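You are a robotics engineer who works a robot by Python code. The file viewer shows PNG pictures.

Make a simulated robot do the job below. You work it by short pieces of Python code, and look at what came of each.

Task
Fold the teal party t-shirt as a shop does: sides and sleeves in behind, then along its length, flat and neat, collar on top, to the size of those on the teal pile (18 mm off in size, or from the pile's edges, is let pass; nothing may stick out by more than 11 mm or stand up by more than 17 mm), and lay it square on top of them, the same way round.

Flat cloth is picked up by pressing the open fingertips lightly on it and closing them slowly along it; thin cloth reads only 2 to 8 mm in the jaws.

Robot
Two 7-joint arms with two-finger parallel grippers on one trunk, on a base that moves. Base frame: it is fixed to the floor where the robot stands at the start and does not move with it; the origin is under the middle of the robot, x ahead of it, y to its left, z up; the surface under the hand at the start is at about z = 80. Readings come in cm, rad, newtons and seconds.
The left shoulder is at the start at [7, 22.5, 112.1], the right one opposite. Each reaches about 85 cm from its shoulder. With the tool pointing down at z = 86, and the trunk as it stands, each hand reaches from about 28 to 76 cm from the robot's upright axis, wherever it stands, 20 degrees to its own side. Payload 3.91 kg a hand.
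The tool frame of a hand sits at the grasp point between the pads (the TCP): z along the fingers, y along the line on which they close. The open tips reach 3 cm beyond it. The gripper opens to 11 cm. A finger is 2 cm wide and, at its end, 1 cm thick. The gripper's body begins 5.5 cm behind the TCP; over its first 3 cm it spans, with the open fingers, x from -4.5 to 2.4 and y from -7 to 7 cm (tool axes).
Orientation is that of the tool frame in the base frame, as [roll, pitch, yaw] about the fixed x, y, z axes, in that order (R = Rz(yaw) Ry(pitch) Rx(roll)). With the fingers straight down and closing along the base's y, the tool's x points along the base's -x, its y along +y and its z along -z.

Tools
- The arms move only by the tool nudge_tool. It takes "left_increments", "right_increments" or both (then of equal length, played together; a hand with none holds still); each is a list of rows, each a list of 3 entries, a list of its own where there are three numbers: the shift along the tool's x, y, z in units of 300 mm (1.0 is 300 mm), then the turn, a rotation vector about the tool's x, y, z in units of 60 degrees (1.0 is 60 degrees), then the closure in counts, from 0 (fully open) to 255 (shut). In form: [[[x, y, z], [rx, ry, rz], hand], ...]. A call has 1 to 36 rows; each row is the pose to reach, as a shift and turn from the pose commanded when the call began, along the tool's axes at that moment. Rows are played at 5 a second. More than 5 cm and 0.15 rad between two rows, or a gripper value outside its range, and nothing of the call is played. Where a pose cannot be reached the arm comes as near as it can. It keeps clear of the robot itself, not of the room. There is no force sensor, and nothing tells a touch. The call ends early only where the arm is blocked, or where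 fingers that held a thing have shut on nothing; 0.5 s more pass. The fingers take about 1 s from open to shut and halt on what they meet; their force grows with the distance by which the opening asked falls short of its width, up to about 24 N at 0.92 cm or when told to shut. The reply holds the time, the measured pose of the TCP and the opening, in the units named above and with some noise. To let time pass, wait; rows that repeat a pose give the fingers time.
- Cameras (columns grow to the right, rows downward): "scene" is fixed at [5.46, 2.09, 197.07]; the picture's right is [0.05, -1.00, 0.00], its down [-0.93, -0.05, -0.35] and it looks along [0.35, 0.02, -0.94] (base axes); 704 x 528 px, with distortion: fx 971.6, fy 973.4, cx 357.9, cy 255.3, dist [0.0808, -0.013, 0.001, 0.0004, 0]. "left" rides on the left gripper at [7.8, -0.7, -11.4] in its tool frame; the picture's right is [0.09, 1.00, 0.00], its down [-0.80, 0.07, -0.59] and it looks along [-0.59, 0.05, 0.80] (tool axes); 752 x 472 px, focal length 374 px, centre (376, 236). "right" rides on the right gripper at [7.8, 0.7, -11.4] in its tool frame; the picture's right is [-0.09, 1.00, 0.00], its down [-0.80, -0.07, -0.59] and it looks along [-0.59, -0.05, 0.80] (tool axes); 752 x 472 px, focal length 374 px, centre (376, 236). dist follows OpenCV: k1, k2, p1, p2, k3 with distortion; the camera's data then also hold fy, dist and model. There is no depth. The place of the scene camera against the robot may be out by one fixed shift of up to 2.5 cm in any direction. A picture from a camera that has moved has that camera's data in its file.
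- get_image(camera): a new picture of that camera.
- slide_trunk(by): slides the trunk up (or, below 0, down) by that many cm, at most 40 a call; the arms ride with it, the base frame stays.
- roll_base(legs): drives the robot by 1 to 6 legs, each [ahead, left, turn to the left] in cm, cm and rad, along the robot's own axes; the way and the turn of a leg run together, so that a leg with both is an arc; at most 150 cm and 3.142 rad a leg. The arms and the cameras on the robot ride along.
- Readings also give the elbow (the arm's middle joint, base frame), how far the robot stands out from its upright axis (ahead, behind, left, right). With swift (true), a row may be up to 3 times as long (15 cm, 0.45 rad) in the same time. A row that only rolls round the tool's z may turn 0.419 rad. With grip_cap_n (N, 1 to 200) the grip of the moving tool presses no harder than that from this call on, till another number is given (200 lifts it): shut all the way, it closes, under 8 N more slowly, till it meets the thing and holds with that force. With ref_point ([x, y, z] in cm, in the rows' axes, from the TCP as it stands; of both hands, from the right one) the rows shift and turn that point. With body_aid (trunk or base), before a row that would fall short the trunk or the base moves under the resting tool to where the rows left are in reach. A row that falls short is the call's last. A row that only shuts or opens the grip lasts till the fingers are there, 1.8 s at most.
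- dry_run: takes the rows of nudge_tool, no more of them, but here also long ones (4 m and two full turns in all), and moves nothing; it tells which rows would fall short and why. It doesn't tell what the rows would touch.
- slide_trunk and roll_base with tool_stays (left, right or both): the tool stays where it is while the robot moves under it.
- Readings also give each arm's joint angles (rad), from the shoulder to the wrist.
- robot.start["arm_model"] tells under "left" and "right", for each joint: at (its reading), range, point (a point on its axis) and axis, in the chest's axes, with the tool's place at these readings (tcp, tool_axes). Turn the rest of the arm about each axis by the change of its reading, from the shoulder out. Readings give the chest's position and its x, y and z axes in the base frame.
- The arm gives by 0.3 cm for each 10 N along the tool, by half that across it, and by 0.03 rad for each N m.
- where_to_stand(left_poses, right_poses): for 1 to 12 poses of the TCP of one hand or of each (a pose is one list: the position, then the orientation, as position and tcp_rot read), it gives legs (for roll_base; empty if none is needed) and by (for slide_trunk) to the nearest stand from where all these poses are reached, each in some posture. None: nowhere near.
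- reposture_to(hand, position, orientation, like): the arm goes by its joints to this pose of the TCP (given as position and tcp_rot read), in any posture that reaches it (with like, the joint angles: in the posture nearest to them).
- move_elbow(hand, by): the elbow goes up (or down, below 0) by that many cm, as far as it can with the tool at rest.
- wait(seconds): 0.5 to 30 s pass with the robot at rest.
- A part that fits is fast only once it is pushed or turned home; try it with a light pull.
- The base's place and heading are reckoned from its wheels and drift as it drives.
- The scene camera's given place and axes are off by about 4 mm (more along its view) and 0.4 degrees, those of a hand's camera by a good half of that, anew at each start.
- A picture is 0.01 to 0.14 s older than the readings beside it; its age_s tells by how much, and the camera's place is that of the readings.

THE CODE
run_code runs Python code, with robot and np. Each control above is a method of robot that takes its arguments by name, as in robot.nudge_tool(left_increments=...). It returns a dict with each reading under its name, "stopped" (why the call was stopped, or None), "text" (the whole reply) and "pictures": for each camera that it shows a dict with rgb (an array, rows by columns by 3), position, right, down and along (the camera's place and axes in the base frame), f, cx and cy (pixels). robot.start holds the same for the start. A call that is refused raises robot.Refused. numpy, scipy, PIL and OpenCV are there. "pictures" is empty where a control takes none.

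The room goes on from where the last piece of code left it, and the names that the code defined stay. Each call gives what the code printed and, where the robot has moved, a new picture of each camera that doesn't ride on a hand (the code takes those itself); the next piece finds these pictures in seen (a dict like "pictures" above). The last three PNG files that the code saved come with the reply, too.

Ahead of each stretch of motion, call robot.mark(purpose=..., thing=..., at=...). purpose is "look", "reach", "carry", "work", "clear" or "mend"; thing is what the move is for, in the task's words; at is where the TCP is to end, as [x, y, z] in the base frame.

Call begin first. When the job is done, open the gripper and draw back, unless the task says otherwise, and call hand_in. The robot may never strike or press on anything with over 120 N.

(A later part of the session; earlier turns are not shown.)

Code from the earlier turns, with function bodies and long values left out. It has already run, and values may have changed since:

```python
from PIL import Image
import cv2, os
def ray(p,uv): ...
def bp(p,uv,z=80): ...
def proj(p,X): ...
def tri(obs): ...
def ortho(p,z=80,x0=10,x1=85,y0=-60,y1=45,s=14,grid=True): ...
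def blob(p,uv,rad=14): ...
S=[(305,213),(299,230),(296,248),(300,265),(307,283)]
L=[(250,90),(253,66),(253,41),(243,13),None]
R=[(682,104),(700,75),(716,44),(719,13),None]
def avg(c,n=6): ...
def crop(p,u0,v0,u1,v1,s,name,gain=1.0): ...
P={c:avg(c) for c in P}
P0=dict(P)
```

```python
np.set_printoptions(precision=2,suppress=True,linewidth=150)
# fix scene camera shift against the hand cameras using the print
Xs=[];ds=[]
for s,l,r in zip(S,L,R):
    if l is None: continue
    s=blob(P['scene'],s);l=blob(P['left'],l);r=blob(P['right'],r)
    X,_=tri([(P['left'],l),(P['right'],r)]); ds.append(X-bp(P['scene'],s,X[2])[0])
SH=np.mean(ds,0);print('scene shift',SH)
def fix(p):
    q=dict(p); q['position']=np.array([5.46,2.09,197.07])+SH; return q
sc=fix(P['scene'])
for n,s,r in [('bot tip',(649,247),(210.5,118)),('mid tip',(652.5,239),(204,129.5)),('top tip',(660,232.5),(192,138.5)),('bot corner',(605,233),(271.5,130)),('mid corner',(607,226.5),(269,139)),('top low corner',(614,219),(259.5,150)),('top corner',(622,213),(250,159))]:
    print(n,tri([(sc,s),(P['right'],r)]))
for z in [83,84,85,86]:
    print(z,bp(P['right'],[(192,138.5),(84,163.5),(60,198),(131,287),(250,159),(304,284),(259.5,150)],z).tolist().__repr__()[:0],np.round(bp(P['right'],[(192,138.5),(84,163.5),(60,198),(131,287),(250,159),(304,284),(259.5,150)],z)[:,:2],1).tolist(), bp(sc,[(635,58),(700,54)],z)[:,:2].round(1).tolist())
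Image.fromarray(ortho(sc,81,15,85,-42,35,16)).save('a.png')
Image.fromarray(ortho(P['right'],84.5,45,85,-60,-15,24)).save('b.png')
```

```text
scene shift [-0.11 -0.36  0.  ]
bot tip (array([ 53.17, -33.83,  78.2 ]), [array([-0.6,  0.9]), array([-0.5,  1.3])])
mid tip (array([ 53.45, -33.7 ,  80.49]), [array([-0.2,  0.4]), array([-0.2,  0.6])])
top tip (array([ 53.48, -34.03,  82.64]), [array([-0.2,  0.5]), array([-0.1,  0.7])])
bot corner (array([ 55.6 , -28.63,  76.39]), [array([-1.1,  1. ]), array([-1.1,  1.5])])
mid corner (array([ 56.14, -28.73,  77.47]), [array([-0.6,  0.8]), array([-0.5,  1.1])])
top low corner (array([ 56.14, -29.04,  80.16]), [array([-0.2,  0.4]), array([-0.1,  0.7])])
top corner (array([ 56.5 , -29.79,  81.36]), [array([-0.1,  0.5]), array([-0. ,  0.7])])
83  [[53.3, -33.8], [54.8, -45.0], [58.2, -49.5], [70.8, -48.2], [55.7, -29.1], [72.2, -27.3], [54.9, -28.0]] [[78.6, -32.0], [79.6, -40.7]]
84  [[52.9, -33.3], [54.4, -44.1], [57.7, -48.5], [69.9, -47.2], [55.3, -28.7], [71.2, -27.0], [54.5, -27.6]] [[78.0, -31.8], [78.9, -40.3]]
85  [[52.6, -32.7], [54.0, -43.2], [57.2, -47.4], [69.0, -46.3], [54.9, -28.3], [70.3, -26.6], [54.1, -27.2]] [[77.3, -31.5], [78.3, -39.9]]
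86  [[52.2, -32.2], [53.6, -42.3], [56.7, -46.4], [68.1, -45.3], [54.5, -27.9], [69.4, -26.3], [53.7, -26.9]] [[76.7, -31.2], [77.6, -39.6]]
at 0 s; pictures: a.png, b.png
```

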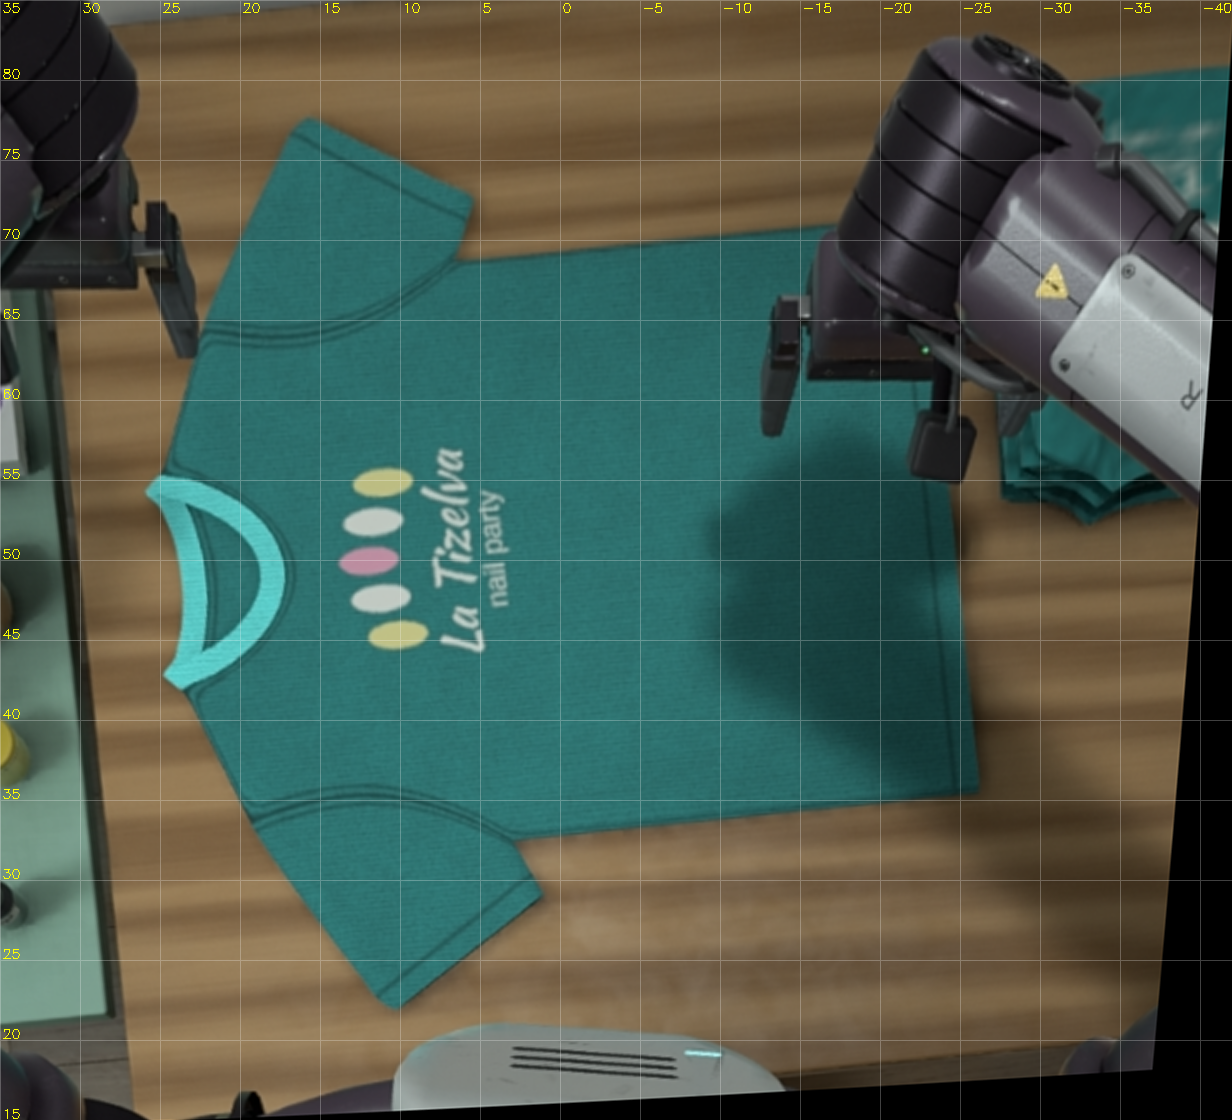

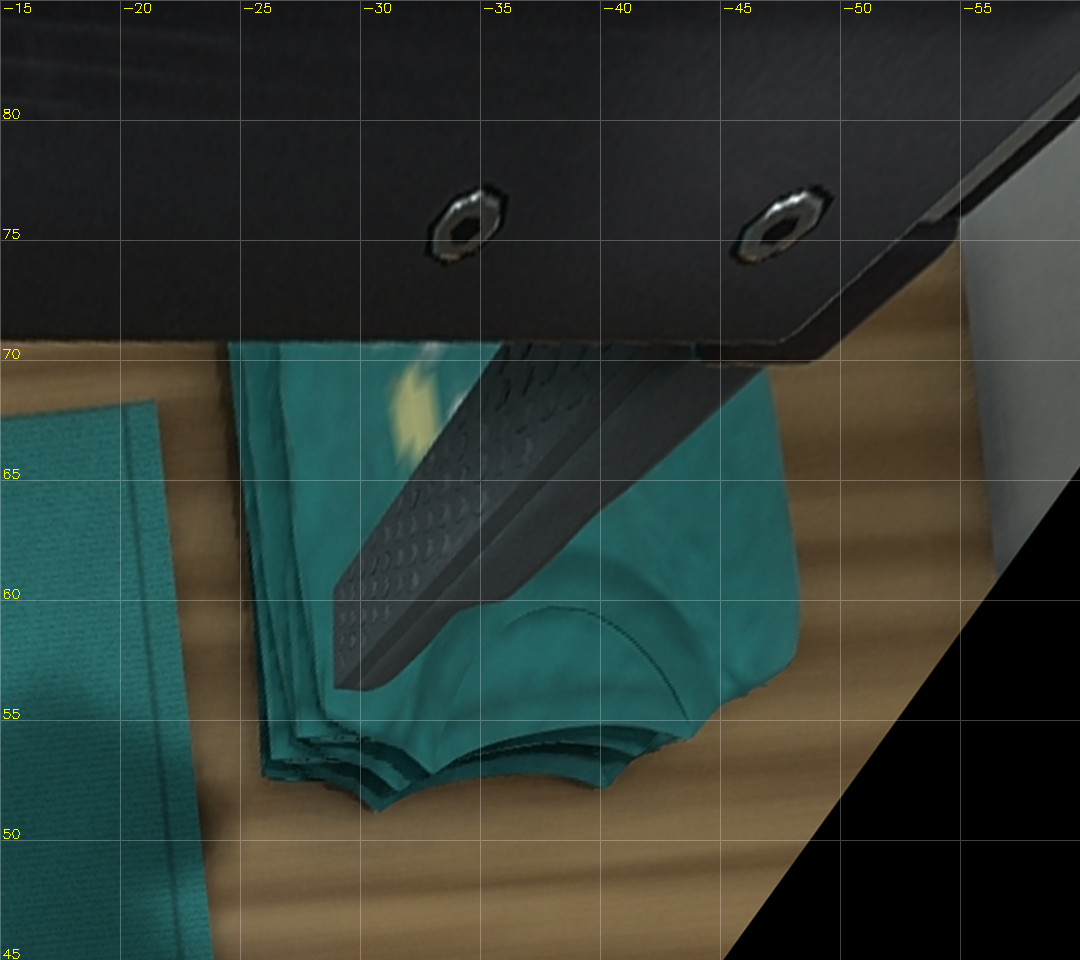

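```python
from scipy.spatial.transform import Rotation as Rot, Slerp
from scipy.interpolate import PchipInterpolator, CubicSpline
def rpy(r): return Rot.from_euler('xyz',r)
DOWN=Rot.from_matrix(np.array([[-1,0,0],[0,1,0],[0,0,-1.]]))
def Rz(d): return Rot.from_euler('z',d,degrees=True)
def tool(yaw,tilt=0,tdir=0):
    """fingers down, turned by yaw about base z (0: camera on -x side); then tips swung by tilt toward azimuth tdir"""
    ax=np.array([np.sin(np.radians(tdir)),-np.cos(np.radians(tdir)),0])
    return Rot.from_rotvec(ax*np.radians(tilt))*Rz(yaw)*DOWN
CMD={h:[np.array(robot.start[h+'_position'],float),rpy(robot.start[h+'_tcp_rot']),11.0] for h in ('left','right')}
def cnt(o): return int(round(np.clip(255*(1-o/11.0),0,255)))
def rows_of(h,poses):
    p0,R0,_=CMD[h]
    return [[(R0.inv().apply(np.array(p)-p0)/30).tolist(),((R0.inv()*R).as_rotvec()/np.radians(60)).tolist(),cnt(o)] for p,R,o in poses]
def tip(p,R): return np.array(p)+R.apply([0,0,3.0])
def tcp(t,R): return np.array(t,float)-R.apply([0,0,3.0])
def ease(n,a=0.25):
    t=np.linspace(0,1,2001); v=np.minimum(1,np.minimum(t,1-t)/a+0.08); s=np.cumsum(v); s=(s-s[0])/(s[-1]-s[0])
    return np.interp(np.arange(1,n+1)/n,t,s)
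def path(h,keys,n,ts=None,a=0.25,start=None):
    """keys: (tcp,R,opening); smooth path from the commanded pose"""
    ks=[tuple(start or CMD[h])]+list(keys)
    Pp=np.array([k[0] for k in ks],float)
    if ts is None:
        d=[max(np.linalg.norm(Pp[i+1]-Pp[i])/5,(ks[i][1].inv()*ks[i+1][1]).magnitude()/.15,1e-3) for i in range(len(ks)-1)]
        ts=np.r_[0,np.cumsum(d)]/np.sum(d)
    else: ts=np.r_[0,ts]/ts[-1]
    s=np.clip(ease(n,a),0,1)
    pp=PchipInterpolator(ts,Pp)(s); rr=Slerp(ts,Rot.concatenate([k[1] for k in ks]))(np.clip(s,0,ts[-1])); oo=np.interp(s,ts,[k[2] for k in ks])
    return [(pp[i],rr[i],oo[i]) for i in range(n)]
def steps(h,poses):
    ps=[tuple(CMD[h])]+poses
    return max(np.linalg.norm(ps[i+1][0]-ps[i][0]) for i in range(len(poses))),max((ps[i][1].inv()*ps[i+1][1]).magnitude() for i in range(len(poses)))
LAST=None
def report(r):
    print('t',r['t'],'stopped',r['stopped'])
    for h in ('left','right'):
        if h+'_position' in r:
            m=np.array(r[h+'_position']); print(h,m,'err',m-CMD[h][0],'rot err',np.degrees((rpy(r[h+'_tcp_rot'])*CMD[h][1].inv()).as_rotvec()),'open',r[h+'_opening'],'q',r[h+'_joint angles'],'elbow',r[h+'_elbow'])
def go(left=None,right=None,dry=False,**kw):
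    global LAST
    a={}
    for h,ps in (('left',left),('right',right)):
        if ps is not None:
            a[h+'_increments']=rows_of(h,ps)
            if dry: print(h,'max step',np.round(steps(h,ps),3))
    if dry:
        r=robot.dry_run(**a); print(r['text']); return r
    r=robot.nudge_tool(**a,**kw); LAST=r
    for h,ps in (('left',left),('right',right)):
        if ps is not None: CMD[h]=[np.array(ps[-1][0],float),ps[-1][1],ps[-1][2]]
    report(r)
    extra=[l for l in r['text'].split('\n') if not l.split(':')[0] in r]
    print(extra)
    return r
print('far hem corner',bp(P['right'],[(347.3,264.3)],81))
TH=5.6
lk=path('right',[(np.array([58.5,-38.5,108.]),tool(0),11)],12)
ll=path('left',[(np.array([55,23.5,104.]),tool(-60),11)],12)
go(ll,lk,dry=True)
```

```text
far hem corner [[ 71.23 -22.06  81.  ]]
left max step [0.93 0.11]
right max step [2.52 0.  ]
right hand would fall short: row 9, 10, 11, 12 (row 9: joint 3, 5 at its end (1 is at the shoulder); short by 0.6 cm and 0.0 rad; another posture of the arm reaches the last pose; with body_aid the robot looks for a place from which the rows are in reach)
at 0 s; pictures: scene
```

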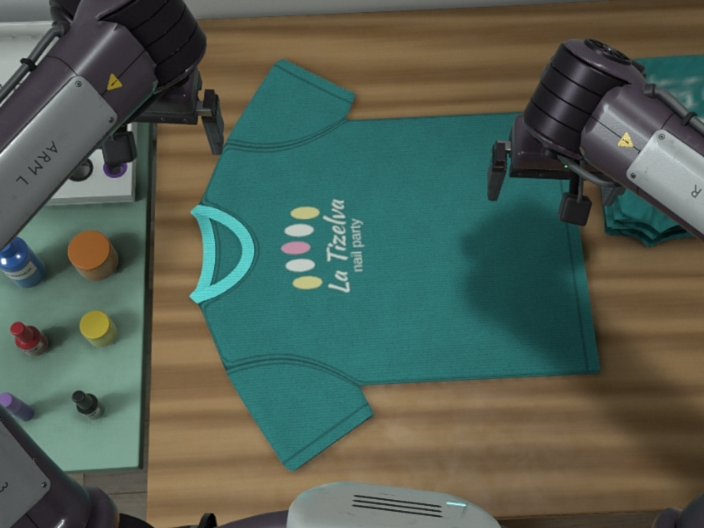

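```python
from scipy.optimize import least_squares
AM=robot.start['arm_model']
def rotm(a,t):
    K=np.array([[0,-a[2],a[1]],[a[2],0,-a[0]],[-a[1],a[0],0]]); return np.eye(3)+np.sin(t)*K+(1-np.cos(t))*K@K
MM={h:dict(at=np.array(AM[h]['at']),rng=np.array(AM[h]['range']),pt=np.array(AM[h]['point']),ax=np.array(AM[h]['axis'])/np.linalg.norm(AM[h]['axis'],axis=1)[:,None],tcp=np.array(AM[h]['tcp']),R=np.array(AM[h]['tool_axes']).T) for h in AM}
def fk(h,q,jac=False):
    m=MM[h];R=np.eye(3);t=np.zeros(3);pts=[];axs=[]
    for i in range(7):
        pts.append(R@m['pt'][i]+t);axs.append(R@m['ax'][i])
        Ri=rotm(m['ax'][i],q[i]-m['at'][i]); t=R@(m['pt'][i]-Ri@m['pt'][i])+t; R=R@Ri
    p=R@m['tcp']+t; Rt=R@m['R']
    if jac:
        J=np.array([np.r_[np.cross(axs[i],p-pts[i]),axs[i]*20] for i in range(7)]).T
        return p,Rt,J,pts
    return p,Rt,pts
def ik(h,p,R,q0,it=60):
    """p,R in chest frame; keeps away from joint limits in the null space"""
    m=MM[h];q=np.array(q0,float);lo,hi=m['rng'].T;Rm=R.as_matrix()
    for k in range(it):
        pp,RR,J,_=fk(h,q,True)
        e=np.r_[p-pp,20*Rot.from_matrix(Rm@RR.T).as_rotvec()]
        g=0.02*(1/np.maximum(q-lo,.03)**2-1/np.maximum(hi-q,.03)**2); g=np.clip(g,-.15,.15)*(k<it-10)
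        w=np.ones(7)
        for _ in range(3):
            Jw=J*w;Ji=Jw.T@np.linalg.inv(Jw@Jw.T+.05*np.eye(6))
            dq=w*(Ji@e+(np.eye(7)-Ji@Jw)@g*.3)
            bad=((q+dq<lo)&(q<=lo+1e-3))|((q+dq>hi)&(q>=hi-1e-3))
            if not bad.any():break
            w[bad]=0
        dq*=min(1,.2/max(1e-9,np.abs(dq).max())); q=np.clip(q+dq,lo,hi)
    pp,RR,pts=fk(h,q)
    err=np.linalg.norm(np.r_[p-pp,20*Rot.from_matrix(Rm@RR.T).as_rotvec()])
    mg=np.minimum(q-lo,hi-q)
    return q,err,mg,pts
def chk(h,poses,chest=(0.46,0,112.06),head=0,q0=None,verbose=True,it=40):
    q=np.array(q0 if q0 is not None else MM[h]['at']);out=[]
    for p,R,*_ in poses:
        q,err,mg,pts=ik(h,Rz(-head).apply(np.array(p)-chest),Rz(-head)*R,q,it)
        out.append((err,mg.min(),mg.argmin()+1))
        if verbose: print(h,np.array(p),'err %.2f margin %.2f j%d'%out[-1],q,'elbow',Rz(head).apply(pts[3])+chest)
    return out
for h in AM: print(fk(h,MM[h]['at'])[0])
for dz in (0,12,22,30):
    print('trunk',dz)
    for h,y,yw in (('left',22,-90+TH),('right',-22,90+TH)):
        ps=[(np.array([55,y,105]),tool(yw/2)),(np.array([60,y,84]),tool(yw)),(np.array([50,y,105]),tool(yw)),(np.array([50,y,124]),tool(yw)),(np.array([74,y,124]),tool(yw,20,TH)),(np.array([55,y,104]),tool(yw,20,TH)),(np.array([33,y,84]),tool(yw,40,TH))]
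        o=chk(h,ps,(0.46,0,112+dz),verbose=False); print(h,[('%.1f'%a,'%.2f'%b,int(c)) for a,b,c in o])
```

```text
[49.2  24.04 -0.4 ]
[ 48.67 -16.75  -7.26]
trunk 0
left [('0.0', '0.08', 3), ('0.0', '0.22', 3), ('0.0', '0.00', 5), ('3.2', '0.00', 3), ('8.2', '0.00', 3), ('0.0', '0.11', 5), ('3.9', '0.00', 4)]
right [('0.0', '0.11', 3), ('0.0', '0.22', 3), ('0.0', '0.00', 5), ('3.2', '0.00', 3), ('7.8', '0.00', 3), ('0.0', '0.06', 5), ('4.0', '0.00', 2)]
trunk 12
left [('0.0', '0.20', 3), ('0.0', '0.33', 3), ('0.0', '0.08', 5), ('0.0', '0.00', 5), ('3.0', '0.00', 3), ('0.0', '0.18', 5), ('0.0', '0.17', 4)]
right [('0.0', '0.20', 3), ('0.0', '0.31', 3), ('0.0', '0.09', 5), ('0.0', '0.00', 5), ('2.6', '0.00', 3), ('14.1', '0.00', 3), ('28.3', '0.00', 4)]
trunk 22
left [('0.0', '0.30', 3), ('0.0', '0.36', 3), ('0.0', '0.20', 5), ('0.0', '0.00', 5), ('0.0', '0.06', 3), ('0.0', '0.41', 5), ('0.0', '0.36', 3)]
right [('0.0', '0.30', 3), ('0.0', '0.34', 3), ('0.0', '0.21', 5), ('0.0', '0.00', 5), ('0.0', '0.12', 3), ('0.0', '0.45', 5), ('0.0', '0.45', 3)]
trunk 30
left [('0.0', '0.35', 3), ('1.1', '0.00', 3), ('0.0', '0.34', 5), ('0.0', '0.04', 5), ('0.0', '0.32', 5), ('0.0', '0.50', 5), ('0.0', '0.34', 3)]
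right [('0.0', '0.36', 3), ('1.2', '0.00', 3), ('0.0', '0.35', 5), ('0.0', '0.04', 5), ('0.0', '0.36', 5), ('0.0', '0.56', 5), ('0.0', '0.52', 3)]
at 0 s; pictures: none, as the robot has not moved
```

```python
robot.mark(purpose='reach',thing='teal party t-shirt',at=[59.5,22,84])
r=robot.slide_trunk(by=20,tool_stays='both'); report(r); print(r['text'])
go(ll,lk,dry=True)
```

```text
t 3.5 stopped None
left [ 50.11  24.14 111.09] err [ 0.    0.06 -0.14] rot err [-0.    0.11  0.  ] open 10.99 q [2.323, 0.63, -2.454, 1.784, -1.072, 0.492, 2.585] elbow [26.3, 39.1, 147.9]
right [ 49.5  -16.68 104.29] err [-0.02  0.04 -0.09] rot err [-0.    0.06  0.  ] open 10.99 q [2.089, 0.497, -2.328, 1.768, -1.007, 0.349, 2.768] elbow [31.2, -35.5, 144.2]
t: 3.5
left_position: [50.11, 24.14, 111.09]
left_tcp_rot: [3.142, -0.002, 3.142]
left_opening: 10.99
left_joint angles: [2.323, 0.63, -2.454, 1.784, -1.072, 0.492, 2.585]
left_elbow: [26.3, 39.1, 147.9]
right_position: [49.5, -16.68, 104.29]
right_tcp_rot: [-3.14, -0.003, 3.142]
right_opening: 10.99
right_joint angles: [2.089, 0.497, -2.328, 1.768, -1.007, 0.349, 2.768]
right_elbow: [31.2, -35.5, 144.2]
trunk travel left (down, up): [-81.6, 12.4]
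robot x, y, heading: [0.02, -0.13, -0.002]
stands out: [55.0, 26.0, 47.0, 43.0]
chest position: [0.59, 0.04, 131.97]
chest axes: [[1.0, 0.0, -0.0045], [0.0, 1.0, -0.0003], [0.0045, 0.0003, 1.0]]
left max step [0.93 0.11]
right max step [2.52 0.  ]
every row is in reach
at 3 s; pictures: scene
```

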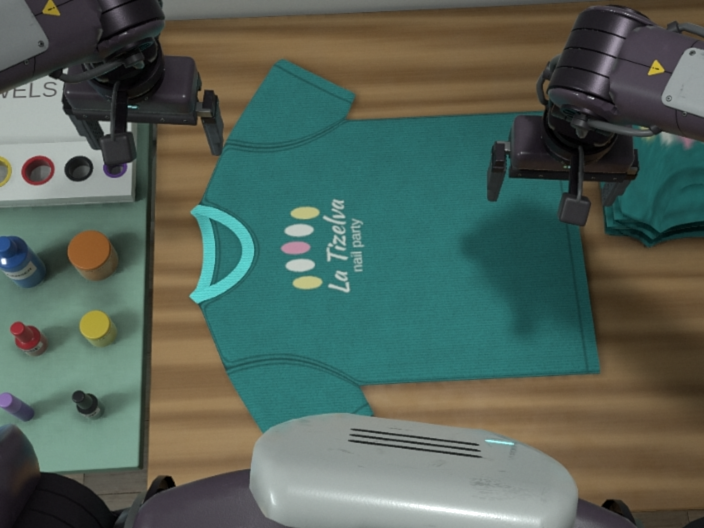

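```python
P1={c:avg(c,3) for c in ('scene',)}
robot.mark(purpose='look',thing='teal pile',at=[58.5,-38.5,108])
r=go(ll,lk)
P2={c:avg(c) for c in ('scene','left','right')}
crop(P2['right'],180,0,560,300,4,'a.png',1.4)
Image.fromarray(P2['left']['rgb']).save('b.png')
print({k:v for k,v in P2['right'].items() if k!='rgb'})
```

```text
t 7.0 stopped None
left [ 54.88  23.46 104.05] err [-0.12 -0.04  0.05] rot err [0.05 0.14 0.09] open 10.99 q [1.946, 0.607, -2.215, 1.503, -1.168, 0.33, 1.391] elbow [31.2, 38.3, 140.3]
right [ 58.38 -38.52 108.07] err [-0.12 -0.02  0.07] rot err [0.02 0.11 0.02] open 10.99 q [2.012, 0.698, -2.353, 1.169, -1.246, 0.492, 1.991] elbow [29.2, -40.7, 141.0]
[]
{'position': array([ 50.63, -37.75, 119.51]), 'right': array([0.09, 1.  , 0.  ]), 'down': array([ 0.8 , -0.07,  0.59]), 'along': array([ 0.59, -0.05, -0.81]), 'f': 374.3, 'cx': 376.0, 'cy': 236.0, 'age_s': 0.017}
at 7 s; pictures: scene, a.png, b.png
```

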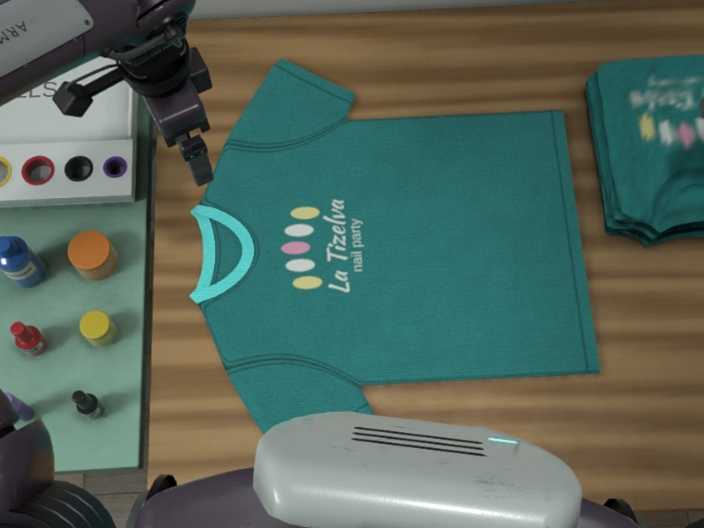

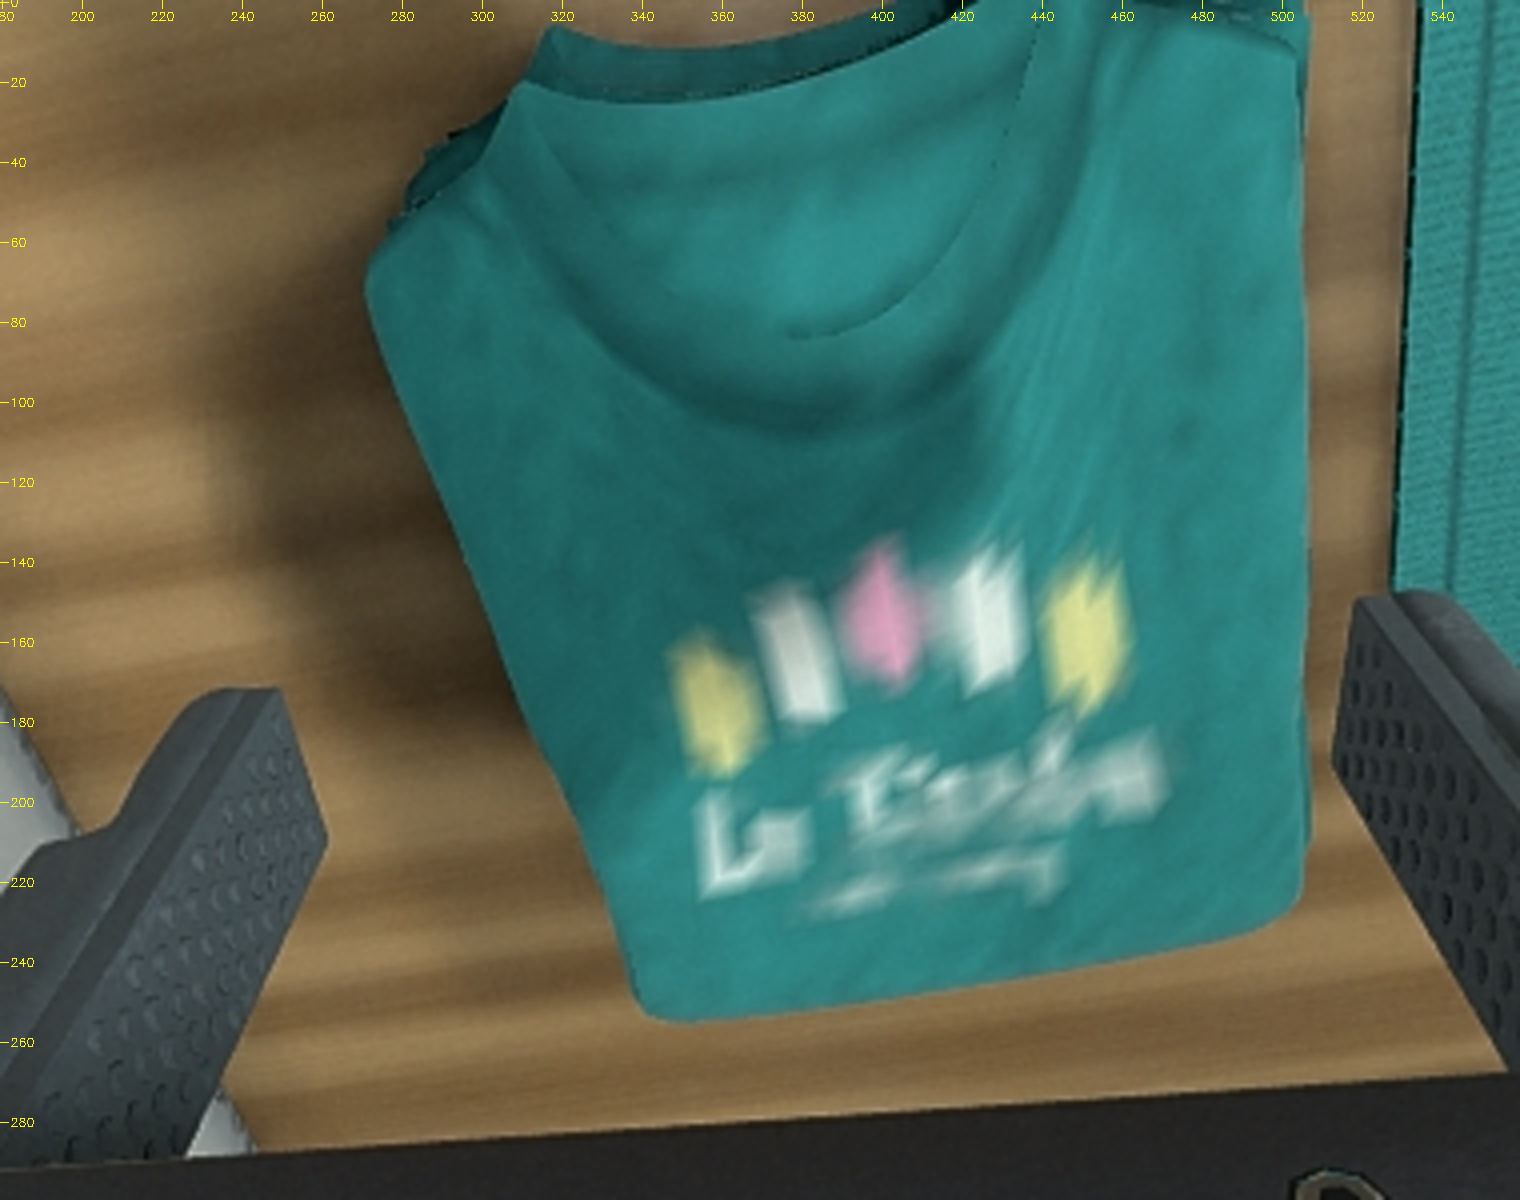

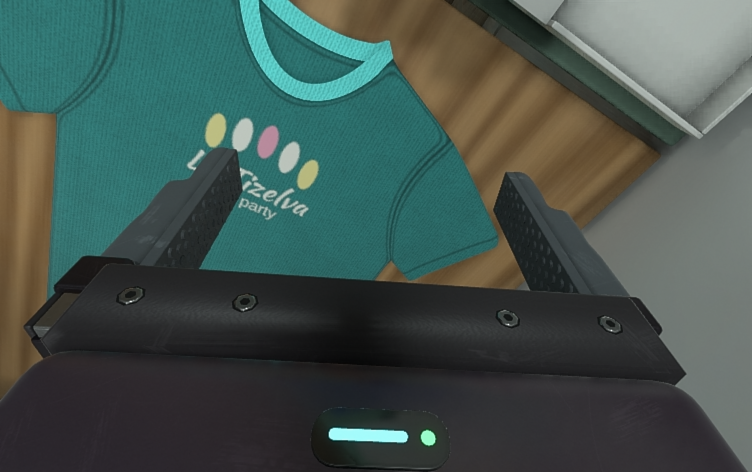

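```python
R1,R2=P0['right'],P2['right']
for n,a,b in [('top tip R',(84,163.5),(309,20.5)),('bot tip R',(109,138.5),(317.5,6)),('yellow',(250,267),(451,158)),('corner R',(60,198),(271,70)),('corner L',(250,159),(502,12))]:
    print(n,tri([(R1,a),(R2,b)]))
# dense correspondences on the shirt plane by patch matching in ortho views
def matches(pa,pb,pts,z=81,half=2.2,s=14):
    out=[]
    for (x,y) in pts:
        A=ortho(pa,z,x-half,x+half,y-half,y+half,s,False).astype(np.float32);B=ortho(pb,z,x-half-1.5,x+half+1.5,y-half-1.5,y+half+1.5,s,False).astype(np.float32)
        if (A.sum(2)==0).any() or (B.sum(2)==0).any(): continue
        A=cv2.GaussianBlur(A,(0,0),1.5);B=cv2.GaussianBlur(B,(0,0),1.5)
        m=cv2.matchTemplate(B,A,cv2.TM_CCOEFF_NORMED);_,v,_,l=cv2.minMaxLoc(m)
        if v<.93 or min(l)==0 or l[0]==m.shape[1]-1 or l[1]==m.shape[0]-1: continue
        sub=lambda a,b,c:(a-c)/(2*(a-2*b+c))
        du=l[0]+sub(*m[l[1],l[0]-1:l[0]+2]);dv=l[1]+sub(*m[l[1]-1:l[1]+2,l[0]])
        out.append(((x,y),(x+1.5-dv/s,y+1.5-du/s),v))
    return out
feat=[(54.3,25),(43,24),(54.8,11),(50,12),(45.5,10.3),(55.5,7),(45.5,6),(77,16),(72,6.2),(68.8,6.3),(71,-22),(35.8,-25.7),(32.7,2.8),(29,1.8),(49,18),(64,22),(33.5,19)]
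sc=fix(P2['scene'])
views={'L0':P0['left'],'R0':P0['right'],'L2':P2['left'],'R2':P2['right']}
OBS=[]
for k,p in views.items():
    for a,b,v in matches(sc,p,feat):
        print(k,a,np.round(np.array(b)-a,2),round(v,3))
        OBS.append((k,a,proj(sc,[*a,81])[0],proj(p,[*b,81])[0]))
```

```text
top tip R (array([ 54.05, -43.45,  84.75]), [array([-0.5, -0.3]), array([0.3, 0.5])])
bot tip R (array([ 53.38, -43.16,  80.66]), [array([-0.2, -0. ]), array([0.1, 0.1])])
yellow (array([ 66.84, -31.74,  85.43]), [array([-0.4, -0.5]), array([0.3, 0.6])])
corner R (array([ 57.29, -47.45,  84.96]), [array([0.7, 0.8]), array([-0.6, -1. ])])
corner L (array([ 54.72, -28.15,  85.4 ]), [array([-0. ,  0.1]), array([ 0. , -0.1])])
L0 (54.3, 25) [ 0.03 -0.17] 0.978
L0 (54.8, 11) [-0.04 -0.02] 0.994
L0 (55.5, 7) [-0.05  0.02] 0.986
L0 (77, 16) [-0.34 -0.11] 0.996
L0 (64, 22) [-0.15 -0.13] 0.998
R0 (54.8, 11) [-0.03  0.  ] 0.994
R0 (55.5, 7) [-0.03  0.06] 0.984
R0 (71, -22) [-0.34  0.49] 0.99
L2 (54.8, 11) [-0.01  0.52] 0.996
L2 (50, 12) [0.06 0.5 ] 0.996
L2 (45.5, 10.3) [0.11 0.57] 0.973
L2 (55.5, 7) [-0.04  0.59] 0.978
L2 (68.8, 6.3) [-0.32  0.75] 0.984
L2 (32.7, 2.8) [0.42 0.76] 0.967
L2 (49, 18) [0.06 0.38] 0.994
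L2 (64, 22) [-0.13  0.43] 0.997
at 7 s; pictures: none, as the robot has not moved
```

```python
def camR(p): return np.array([p['right'],p['down'],p['along']]).T
def adj(p,d):
    q=dict(p);Rm=camR(p); Rn=Rm@Rot.from_rotvec(np.radians(d[3:6])).as_matrix()
    q['position']=np.array(p['position'])+Rm@d[:3]; q['right'],q['down'],q['along']=Rn.T; return q
raw_sc=P2['scene']
def bundle(OBS,views,extra=[]):
    keys=sorted(set(o[1] for o in OBS))
    def res(x):
        s=adj(raw_sc,x[:6]); r=[x[:3]/1.3,x[3:6]/.35,x[6:9]/.2,x[9:12]/.2,x[12:15]/.2,x[15:18]/.2]
        for k,a,us,uh in OBS:
            X=bp(s,us,x[18])[0]; p=adj(views[k],x[6:12] if k[0]=='L' else x[12:18])
            r.append((bp(p,uh,x[18])[0]-X)[:2]/.08)
        for obs in extra:
            X,e=tri([(s if k=='S' else adj(views[k],x[6:12] if k[0]=='L' else x[12:18]),uv) for k,uv in obs])
            for k,uv in obs:
                r.append((proj(s if k=='S' else adj(views[k],x[6:12] if k[0]=='L' else x[12:18]),X)[0]-uv)/1.0)
        return np.concatenate(r)
    o=least_squares(res,np.r_[np.zeros(18),80.5],loss='soft_l1')
    cov=np.linalg.inv(o.jac.T@o.jac)
    print('scene',o.x[:6],'L',o.x[6:12],'R',o.x[12:18],'z',o.x[18],'+-',cov[18,18]**.5,'rms',np.sqrt(np.mean(o.fun**2)))
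    return o.x
crop(P2['scene'],570,40,704,260,6,'b.png',1.5)
extra=[[('R0',(84,163.5)),('R2',(309,20.5))],[('R0',(109,138.5)),('R2',(317.5,6))],[('R0',(192,138.5)),('S',(660,232.5))],[('R0',(210.5,118)),('S',(649,247))],[('R0',(250,267)),('R2',(451,158)),('S',(647,126))]]
CAL=bundle(OBS,views,extra)
def cal(c,p): return adj(p,CAL[:6] if c=='scene' else CAL[6:12] if c=='left' else CAL[12:18])
for h in ('left','right'):
    Pt=np.array(LAST[h+'_position']);Rt=rpy(LAST[h+'_tcp_rot'])
    pts=Pt+Rt.apply([[1,-5.5,3],[-1,-5.5,3],[1,5.5,3],[-1,5.5,3]])
    print(h,proj(P2[h],pts).round(1).tolist(),proj(cal(h,P2[h]),pts).round(1).tolist())
Image.fromarray(ortho(cal('right',P2['right']),85,48,84,-55,-20,28)).save('a.png')
```

```text
scene [ 0.35 -0.04  0.73  0.04 -0.06  0.1 ] L [ 0.23  0.22  0.08 -0.13  0.06  0.03] R [-0.11  0.11  0.1  -0.13 -0.14  0.06] z 80.51285508931299 +- 0.3247761995280854 rms 0.4510600048662861
left [[241.9, 152.9], [247.5, 195.2], [504.1, 174.1], [491.4, 213.4]] [[235.2, 146.4], [241.3, 189.3], [499.0, 167.8], [486.6, 207.7]]
right [[243.1, 173.1], [256.2, 212.4], [505.0, 151.4], [499.8, 193.7]] [[245.7, 169.3], [258.8, 209.1], [509.6, 146.9], [504.1, 189.8]]
at 7 s; pictures: b.png, a.png
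```

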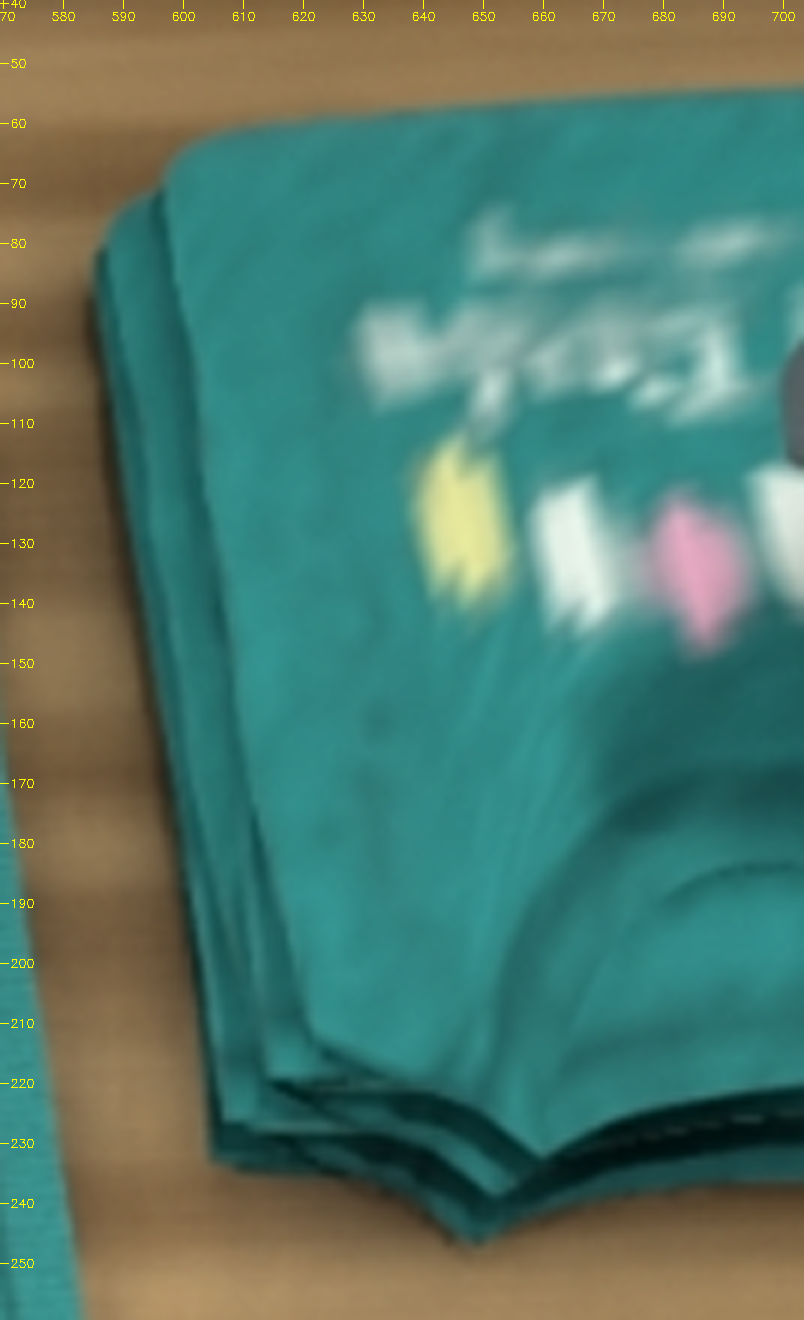

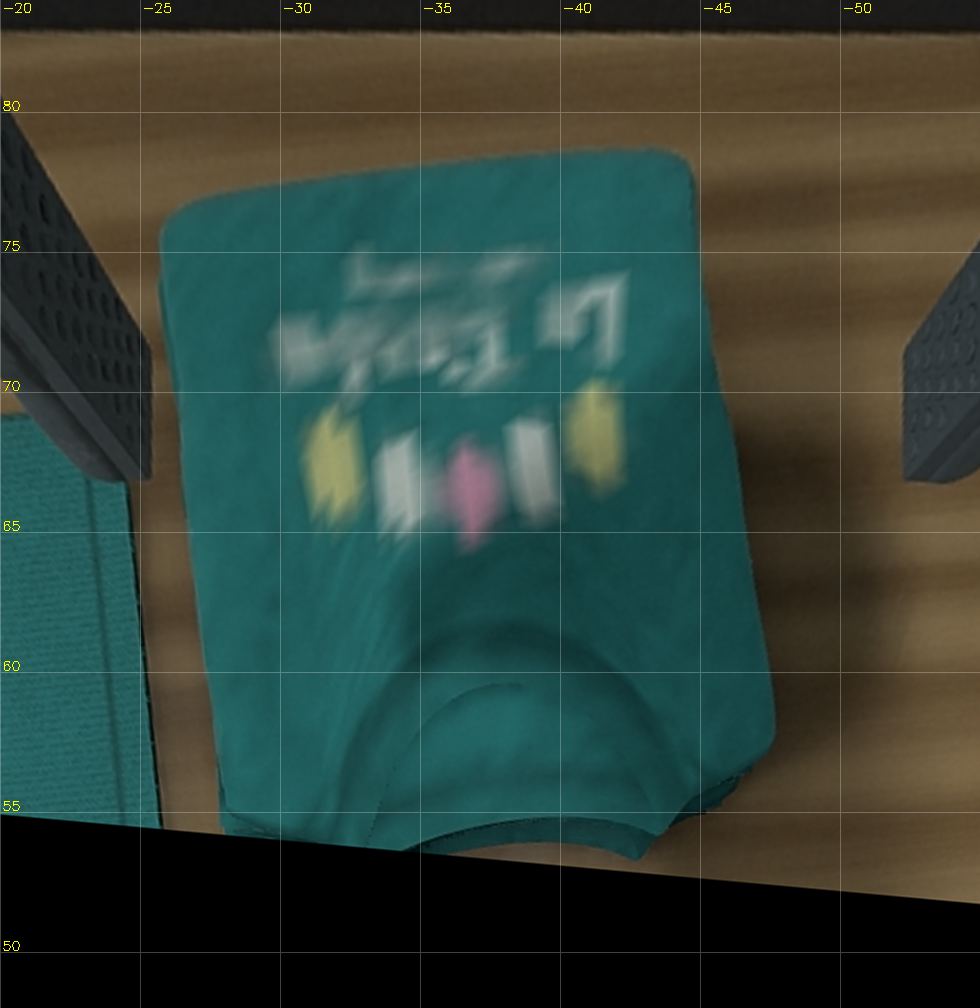

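```python
TIPS={'left':[(236,151),(242,190),(508,172),(495,210)],'right':[(249,171.5),(261,209),(518,149),(512.5,190)]}
POSE2={h:(np.array(LAST[h+'_position']),rpy(LAST[h+'_tcp_rot'])) for h in TIPS}
def bundle(OBS,views,extra=[]):
    def cam(k,x): return adj(raw_sc,x[:6]) if k=='S' else adj(views[k],x[6:12] if k[0]=='L' else x[12:18])
    def res(x):
        s=cam('S',x); r=[x[:3]/1.3,x[3:6]/.35,x[6:9]/.2,x[9:12]/.2,x[12:15]/.2,x[15:18]/.2,x[19:23]/.15]
        for k,a,us,uh in OBS:
            X=bp(s,us,x[18])[0]; r.append((bp(cam(k,x),uh,x[18])[0]-X)[:2]/.08)
        for obs in extra:
            X,e=tri([(cam(k,x),uv) for k,uv in obs])
            for k,uv in obs: r.append((proj(cam(k,x),X)[0]-uv)/1.0)
        for h,k in (('left','L2'),('right','R2')):
            a,b,c,d=1+x[19],5.5+x[20],3+x[21],-1+x[22]
            pts=POSE2[h][0]+POSE2[h][1].apply([[a,-b,c],[d,-b,c],[a,b,c],[d,b,c]])
            r.append((proj(cam(k,x),pts)-TIPS[h]).ravel()/2)
        return np.concatenate(r)
    o=least_squares(res,np.r_[np.zeros(18),80.5,0,0,0,0],loss='soft_l1')
    cov=np.linalg.inv(o.jac.T@o.jac)
    print('scene',o.x[:6],'L',o.x[6:12],'R',o.x[12:18],'z',o.x[18],'+-',cov[18,18]**.5,o.x[19:],'rms',np.sqrt(np.mean(o.fun**2)))
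    return o.x
CAL=bundle(OBS,views,extra); ZS=CAL[18]
def teal(im):
    im=im.astype(int); return ((im[...,1]-im[...,0]>15)&(im[...,2]-im[...,0]>15)).astype(np.uint8)
s=20;o=ortho(cal('scene',P2['scene']),ZS,15,85,-30,30,s,False)
o0=ortho(cal('scene',P0['scene']),ZS,15,85,-30,30,s,False)
m=teal(o);m[(85-36)*s:]=teal(o0)[(85-36)*s:]
n,l,st,c=cv2.connectedComponentsWithStats(m);m=(l==1+np.argmax(st[1:,4])).astype(np.uint8)
ct=max(cv2.findContours(m,0,1)[0],key=len)[:,0];C=np.c_[85-(ct[:,1]+.5)/s,30-(ct[:,0]+.5)/s]
far=C[(C[:,0]>66)&(C[:,1]<3)&(C[:,1]>-20)];near=C[(C[:,0]<38)&(C[:,1]<0)&(C[:,1]>-24)]
pf=np.polyfit(far[:,1],far[:,0],1);pn=np.polyfit(near[:,1],near[:,0],1);print(pf,pn)
pc=(pf+pn)/2;TH=np.degrees(np.arctan(-pc[0]))
EU=np.array([-np.sin(np.radians(TH)),np.cos(np.radians(TH)),0]);EV=np.array([EU[1],-EU[0],0])
O=np.array([pc[1],0,0]);hem=C[(C[:,1]<-21)&(C[:,0]>40)&(C[:,0]<66)];O=O+EU*np.median((hem-O[:2])@EU[:2])
def W(u,v,z): return O+EU*u+EV*v+np.array([0,0,z])
def UV(X): X=np.atleast_2d(X)[:,:2]-O[:2]; return np.c_[X@EU[:2],X@EV[:2]]
print(TH,O)
ap=cv2.approxPolyDP(ct[:,None],5,True)[:,0];print(UV(np.c_[85-(ap[:,1]+.5)/s,30-(ap[:,0]+.5)/s]))
CU=UV(C)
for v in (-12,-10,-8,8,10,12): print(v,CU[(abs(CU[:,1]-v)<.1)&(CU[:,0]>30),0].mean())
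def suv(p,z,u0=-8,u1=56,v0=-32,v1=32,s=16,grid=True):
    """ortho picture in the shirt's frame"""
    q=dict(p);Rm=np.array([EV,EU,[0,0,1]]);q['position']=Rm@(np.array(p['position'])-O)
    for k in ('right','down','along'): q[k]=Rm@np.array(p[k])
    return ortho(q,z,v0,v1,u0,u1,s,grid)
Image.fromarray(suv(cal('scene',P2['scene']),ZS)).save('a.png')
Image.fromarray(suv(cal('right',P2['right']),85,-28,2,-4,28,28)).save('b.png')
```

```text
scene [0.22 0.09 0.36 0.03 0.04 0.08] L [-0.02  0.09  0.11 -0.13  0.33  0.1 ] R [-0.33  0.09  0.09 -0.03 -0.16  0.02] z 80.24330068477113 +- 0.21063548612308322 [-0.04  0.12 -0.03  0.07] rms 0.527807757786241
[-0.1 69.6] [-0.1  33.13]
5.719066010258534 [ 53.81 -24.41   0.  ]
[[ 38.37  27.68]
 [ 44.56  17.59]
 [ 48.71   7.2 ]
 [ 50.06   5.78]
 [ 48.76   3.19]
 [ 48.39  -0.11]
 [ 48.87  -3.43]
 [ 50.11  -5.72]
 [ 48.49  -7.64]
 [ 45.03 -16.73]
 [ 38.66 -27.37]
 [ 37.51 -27.89]
 [ 28.01 -21.9 ]
 [ 29.15 -18.22]
 [  0.13 -17.96]
 [  0.13  18.12]
 [ 29.02  18.25]
 [ 29.33  18.63]
 [ 28.01  22.27]
 [ 36.99  27.89]
 [ 37.73  28.06]]
-12 46.843879731658916
-10 47.62468999404061
-8 48.361549715467966
8 48.39566714543831
10 47.718747204373294
12 46.83784022717677
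at 7 s; pictures: a.png, b.png
```

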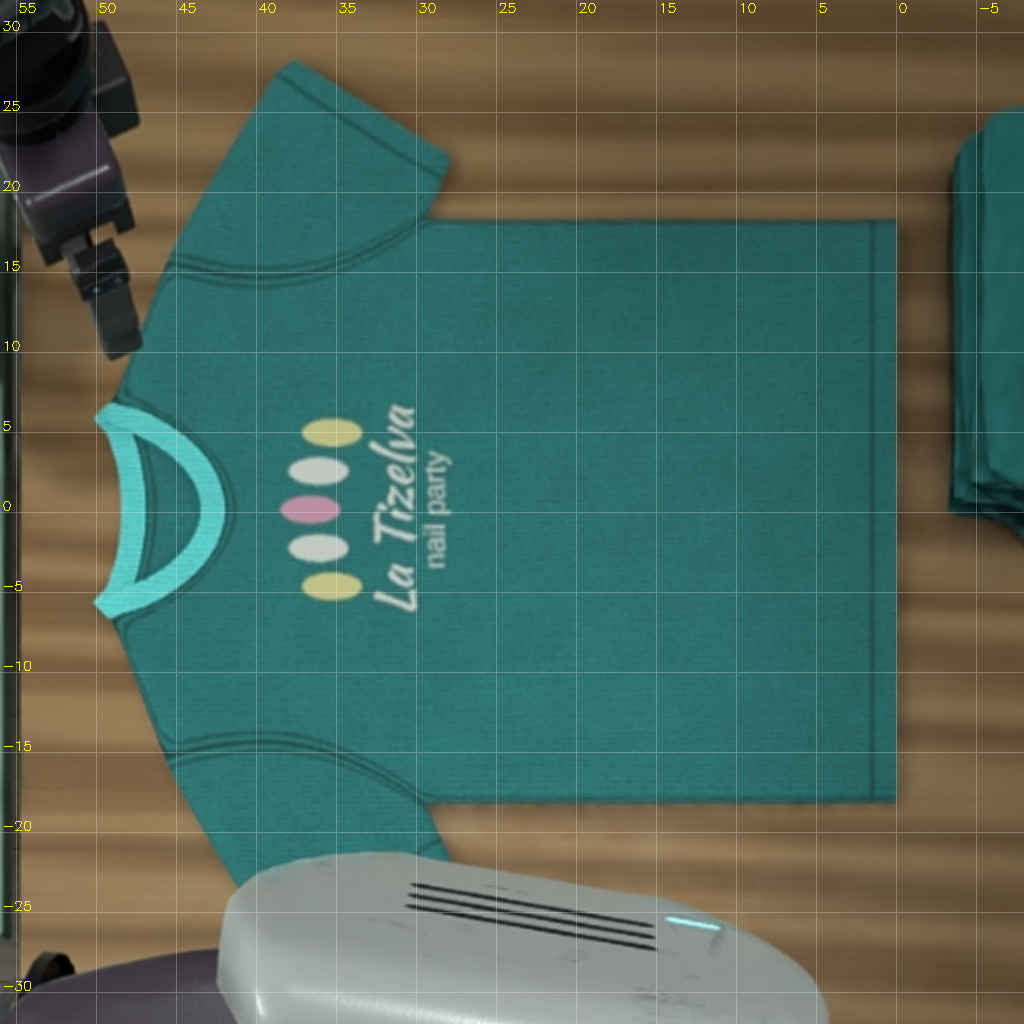

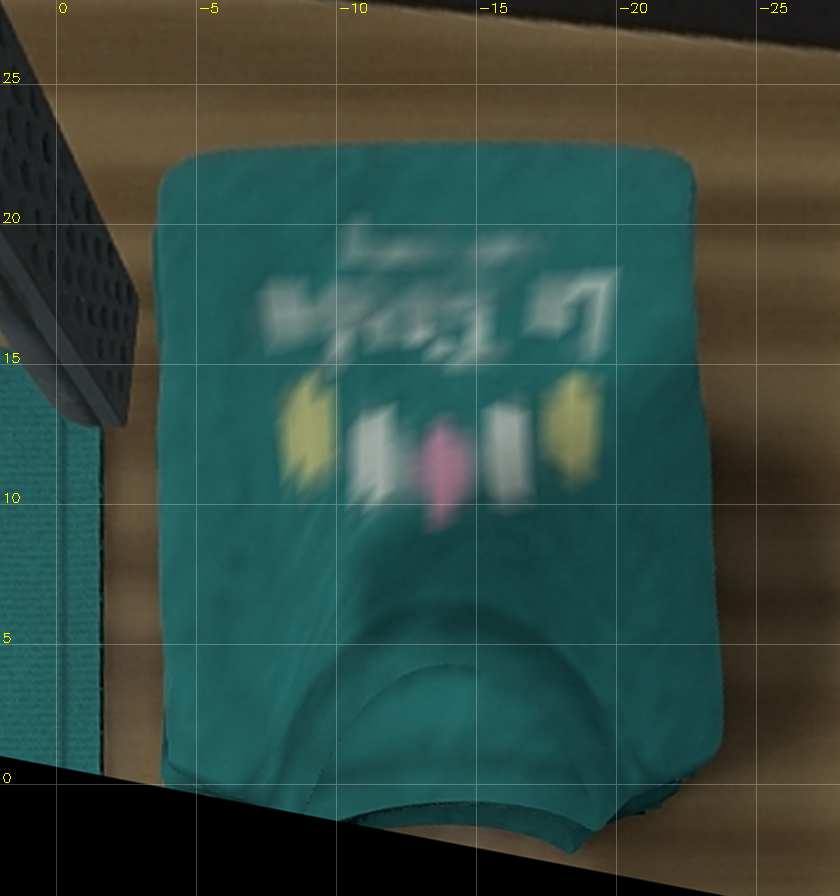

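```python
RL=tool(-90+TH);RR=tool(90+TH)
VF=10.1;UL=45.7;UR=1.6
pl=path('left',[(W(UL,VF,93),RL,5),(W(UL,VF,85.5),RL,4.0)],15)
pr=path('right',[(W(UR-1,VF,95),tool(80),5),(W(UR,VF,85.5),RR,4.0)],15,a=.18)
r=go(pl,pr,dry=True)
if 'every row' in r['text'] and max(steps('left',pl)[1],steps('right',pr)[1])<.15:
    robot.mark(purpose='reach',thing='teal party t-shirt, far fold line',at=W(UL,VF,83).tolist())
    go(pl,pr)
    P3={c:avg(c,3) for c in ('scene','left','right')}
    Image.fromarray(np.vstack([P3['left']['rgb'],P3['right']['rgb']])).save('a.png')
```

```text
left max step [1.8  0.06]
right max step [4.1  0.13]
every row is in reach
t 10.5 stopped None
left [59.2  22.08 85.55] err [-0.11  0.02  0.05] rot err [ 0.   -0.02  0.08] open 4.08 q [1.461, 0.33, -2.227, 0.934, -0.925, 0.295, 0.843] elbow [35.6, 30.7, 127.8]
right [ 63.82 -21.66  85.55] err [0.12 0.16 0.05] rot err [ 0.31 -0.18  0.06] open 4.13 q [1.346, 0.093, -2.306, 0.44, -0.96, 0.536, 0.506] elbow [36.0, -23.8, 124.2]
[]
at 11 s; pictures: scene, a.png
```

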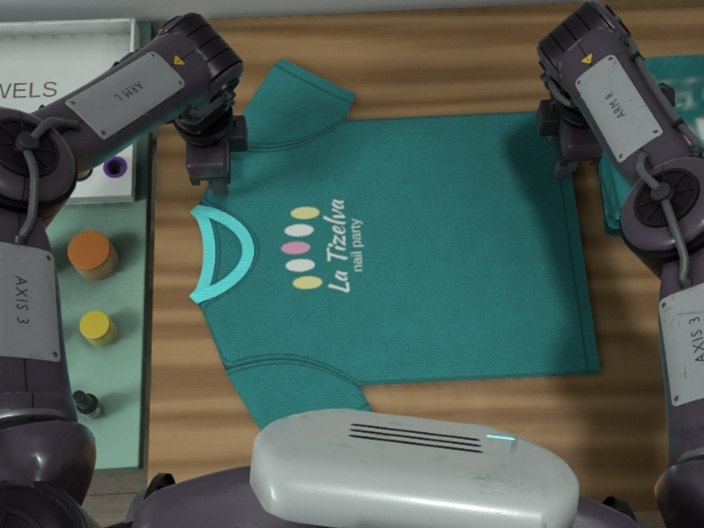

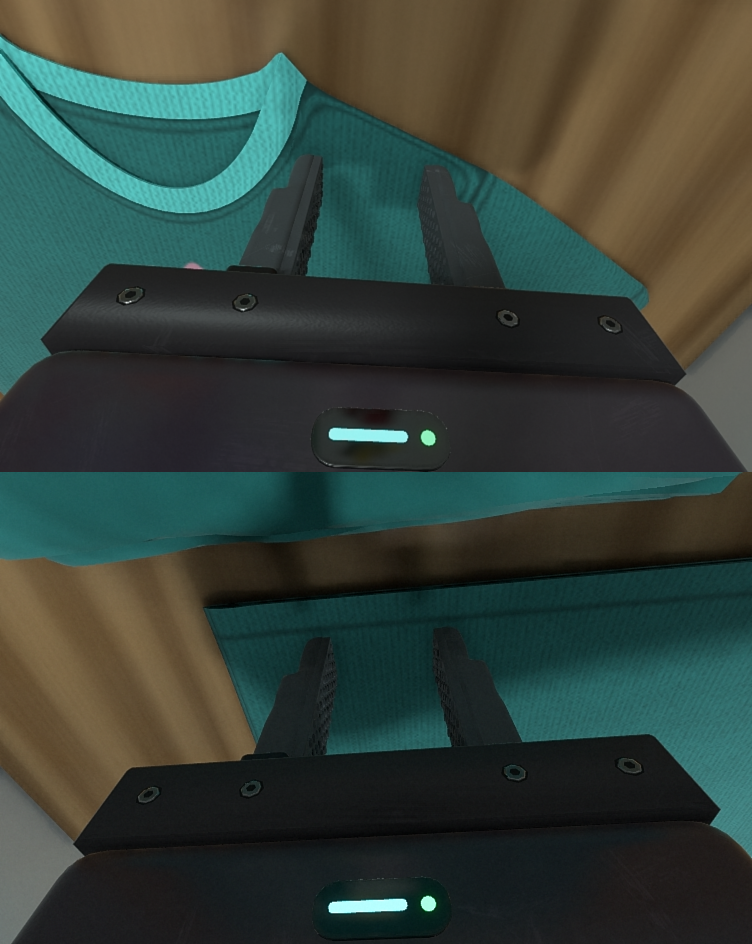

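```python
crop(P3['right'],180,70,520,260,4,'a.png',2.5)
print('hem corner',tri([(cal('right',P0['right']),(347.3,264.3)),(cal('right',P3['right']),(204.5,135.5))]))
print('collar tip',tri([(cal('left',P0['left']),(386.5,97)),(cal('left',P2['left']),(390.5,40.5)),(cal('left',P3['left']),(280,52))]))
print(UV(bp(cal('right',P3['right']),[(204.5,135.5),(740,90)],ZS)),UV(bp(cal('left',P3['left']),[(280,52),(307,81),(497,173)],ZS)))
for h in ('left','right'):
    for z in (ZS,):
        Image.fromarray(suv(cal(h,P3[h]),z,*( (38,54) if h=='left' else (-4,12)),0,22,36)).save(h+'.png')
go(path('left',[(W(UL,VF,82.7),RL,4.0)],4),path('right',[(W(UR,VF,82.7),RR,4.0)],4),dry=True)
print(chk('right',[(W(UR,VF,82.7),RR)],np.array(LAST['chest position']),q0=LAST['right_joint angles']),LAST['chest position'])
```

```text
hem corner (array([ 71.99, -22.61,  80.36]), [array([0.4, 0.8]), array([ 1.8, -1.4])])
collar tip (array([54.69, 26.09, 80.41]), [array([0.3, 0.8]), array([-1.7,  0. ]), array([ 1.1, -1.2])])
[[ 0.09 18.44]
 [ 0.11 -5.24]] [[50.08  5.83]
 [49.05  6.9 ]
 [45.55 16.15]]
left max step [0.89 0.  ]
right max step [0.89 0.  ]
every row is in reach
right [ 63.7  -21.82  82.7 ] err 0.09 margin 0.00 j3 [ 1.23 -0.01 -2.57  0.25 -0.78  0.75  0.67] elbow [ 35.   -21.17 120.63]
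[(np.float64(0.08655638588016898), np.float64(0.0), np.int64(3))] [0.73, 0.03, 132.14]
at 11 s; pictures: scene, a.png, left.png, right.png
```

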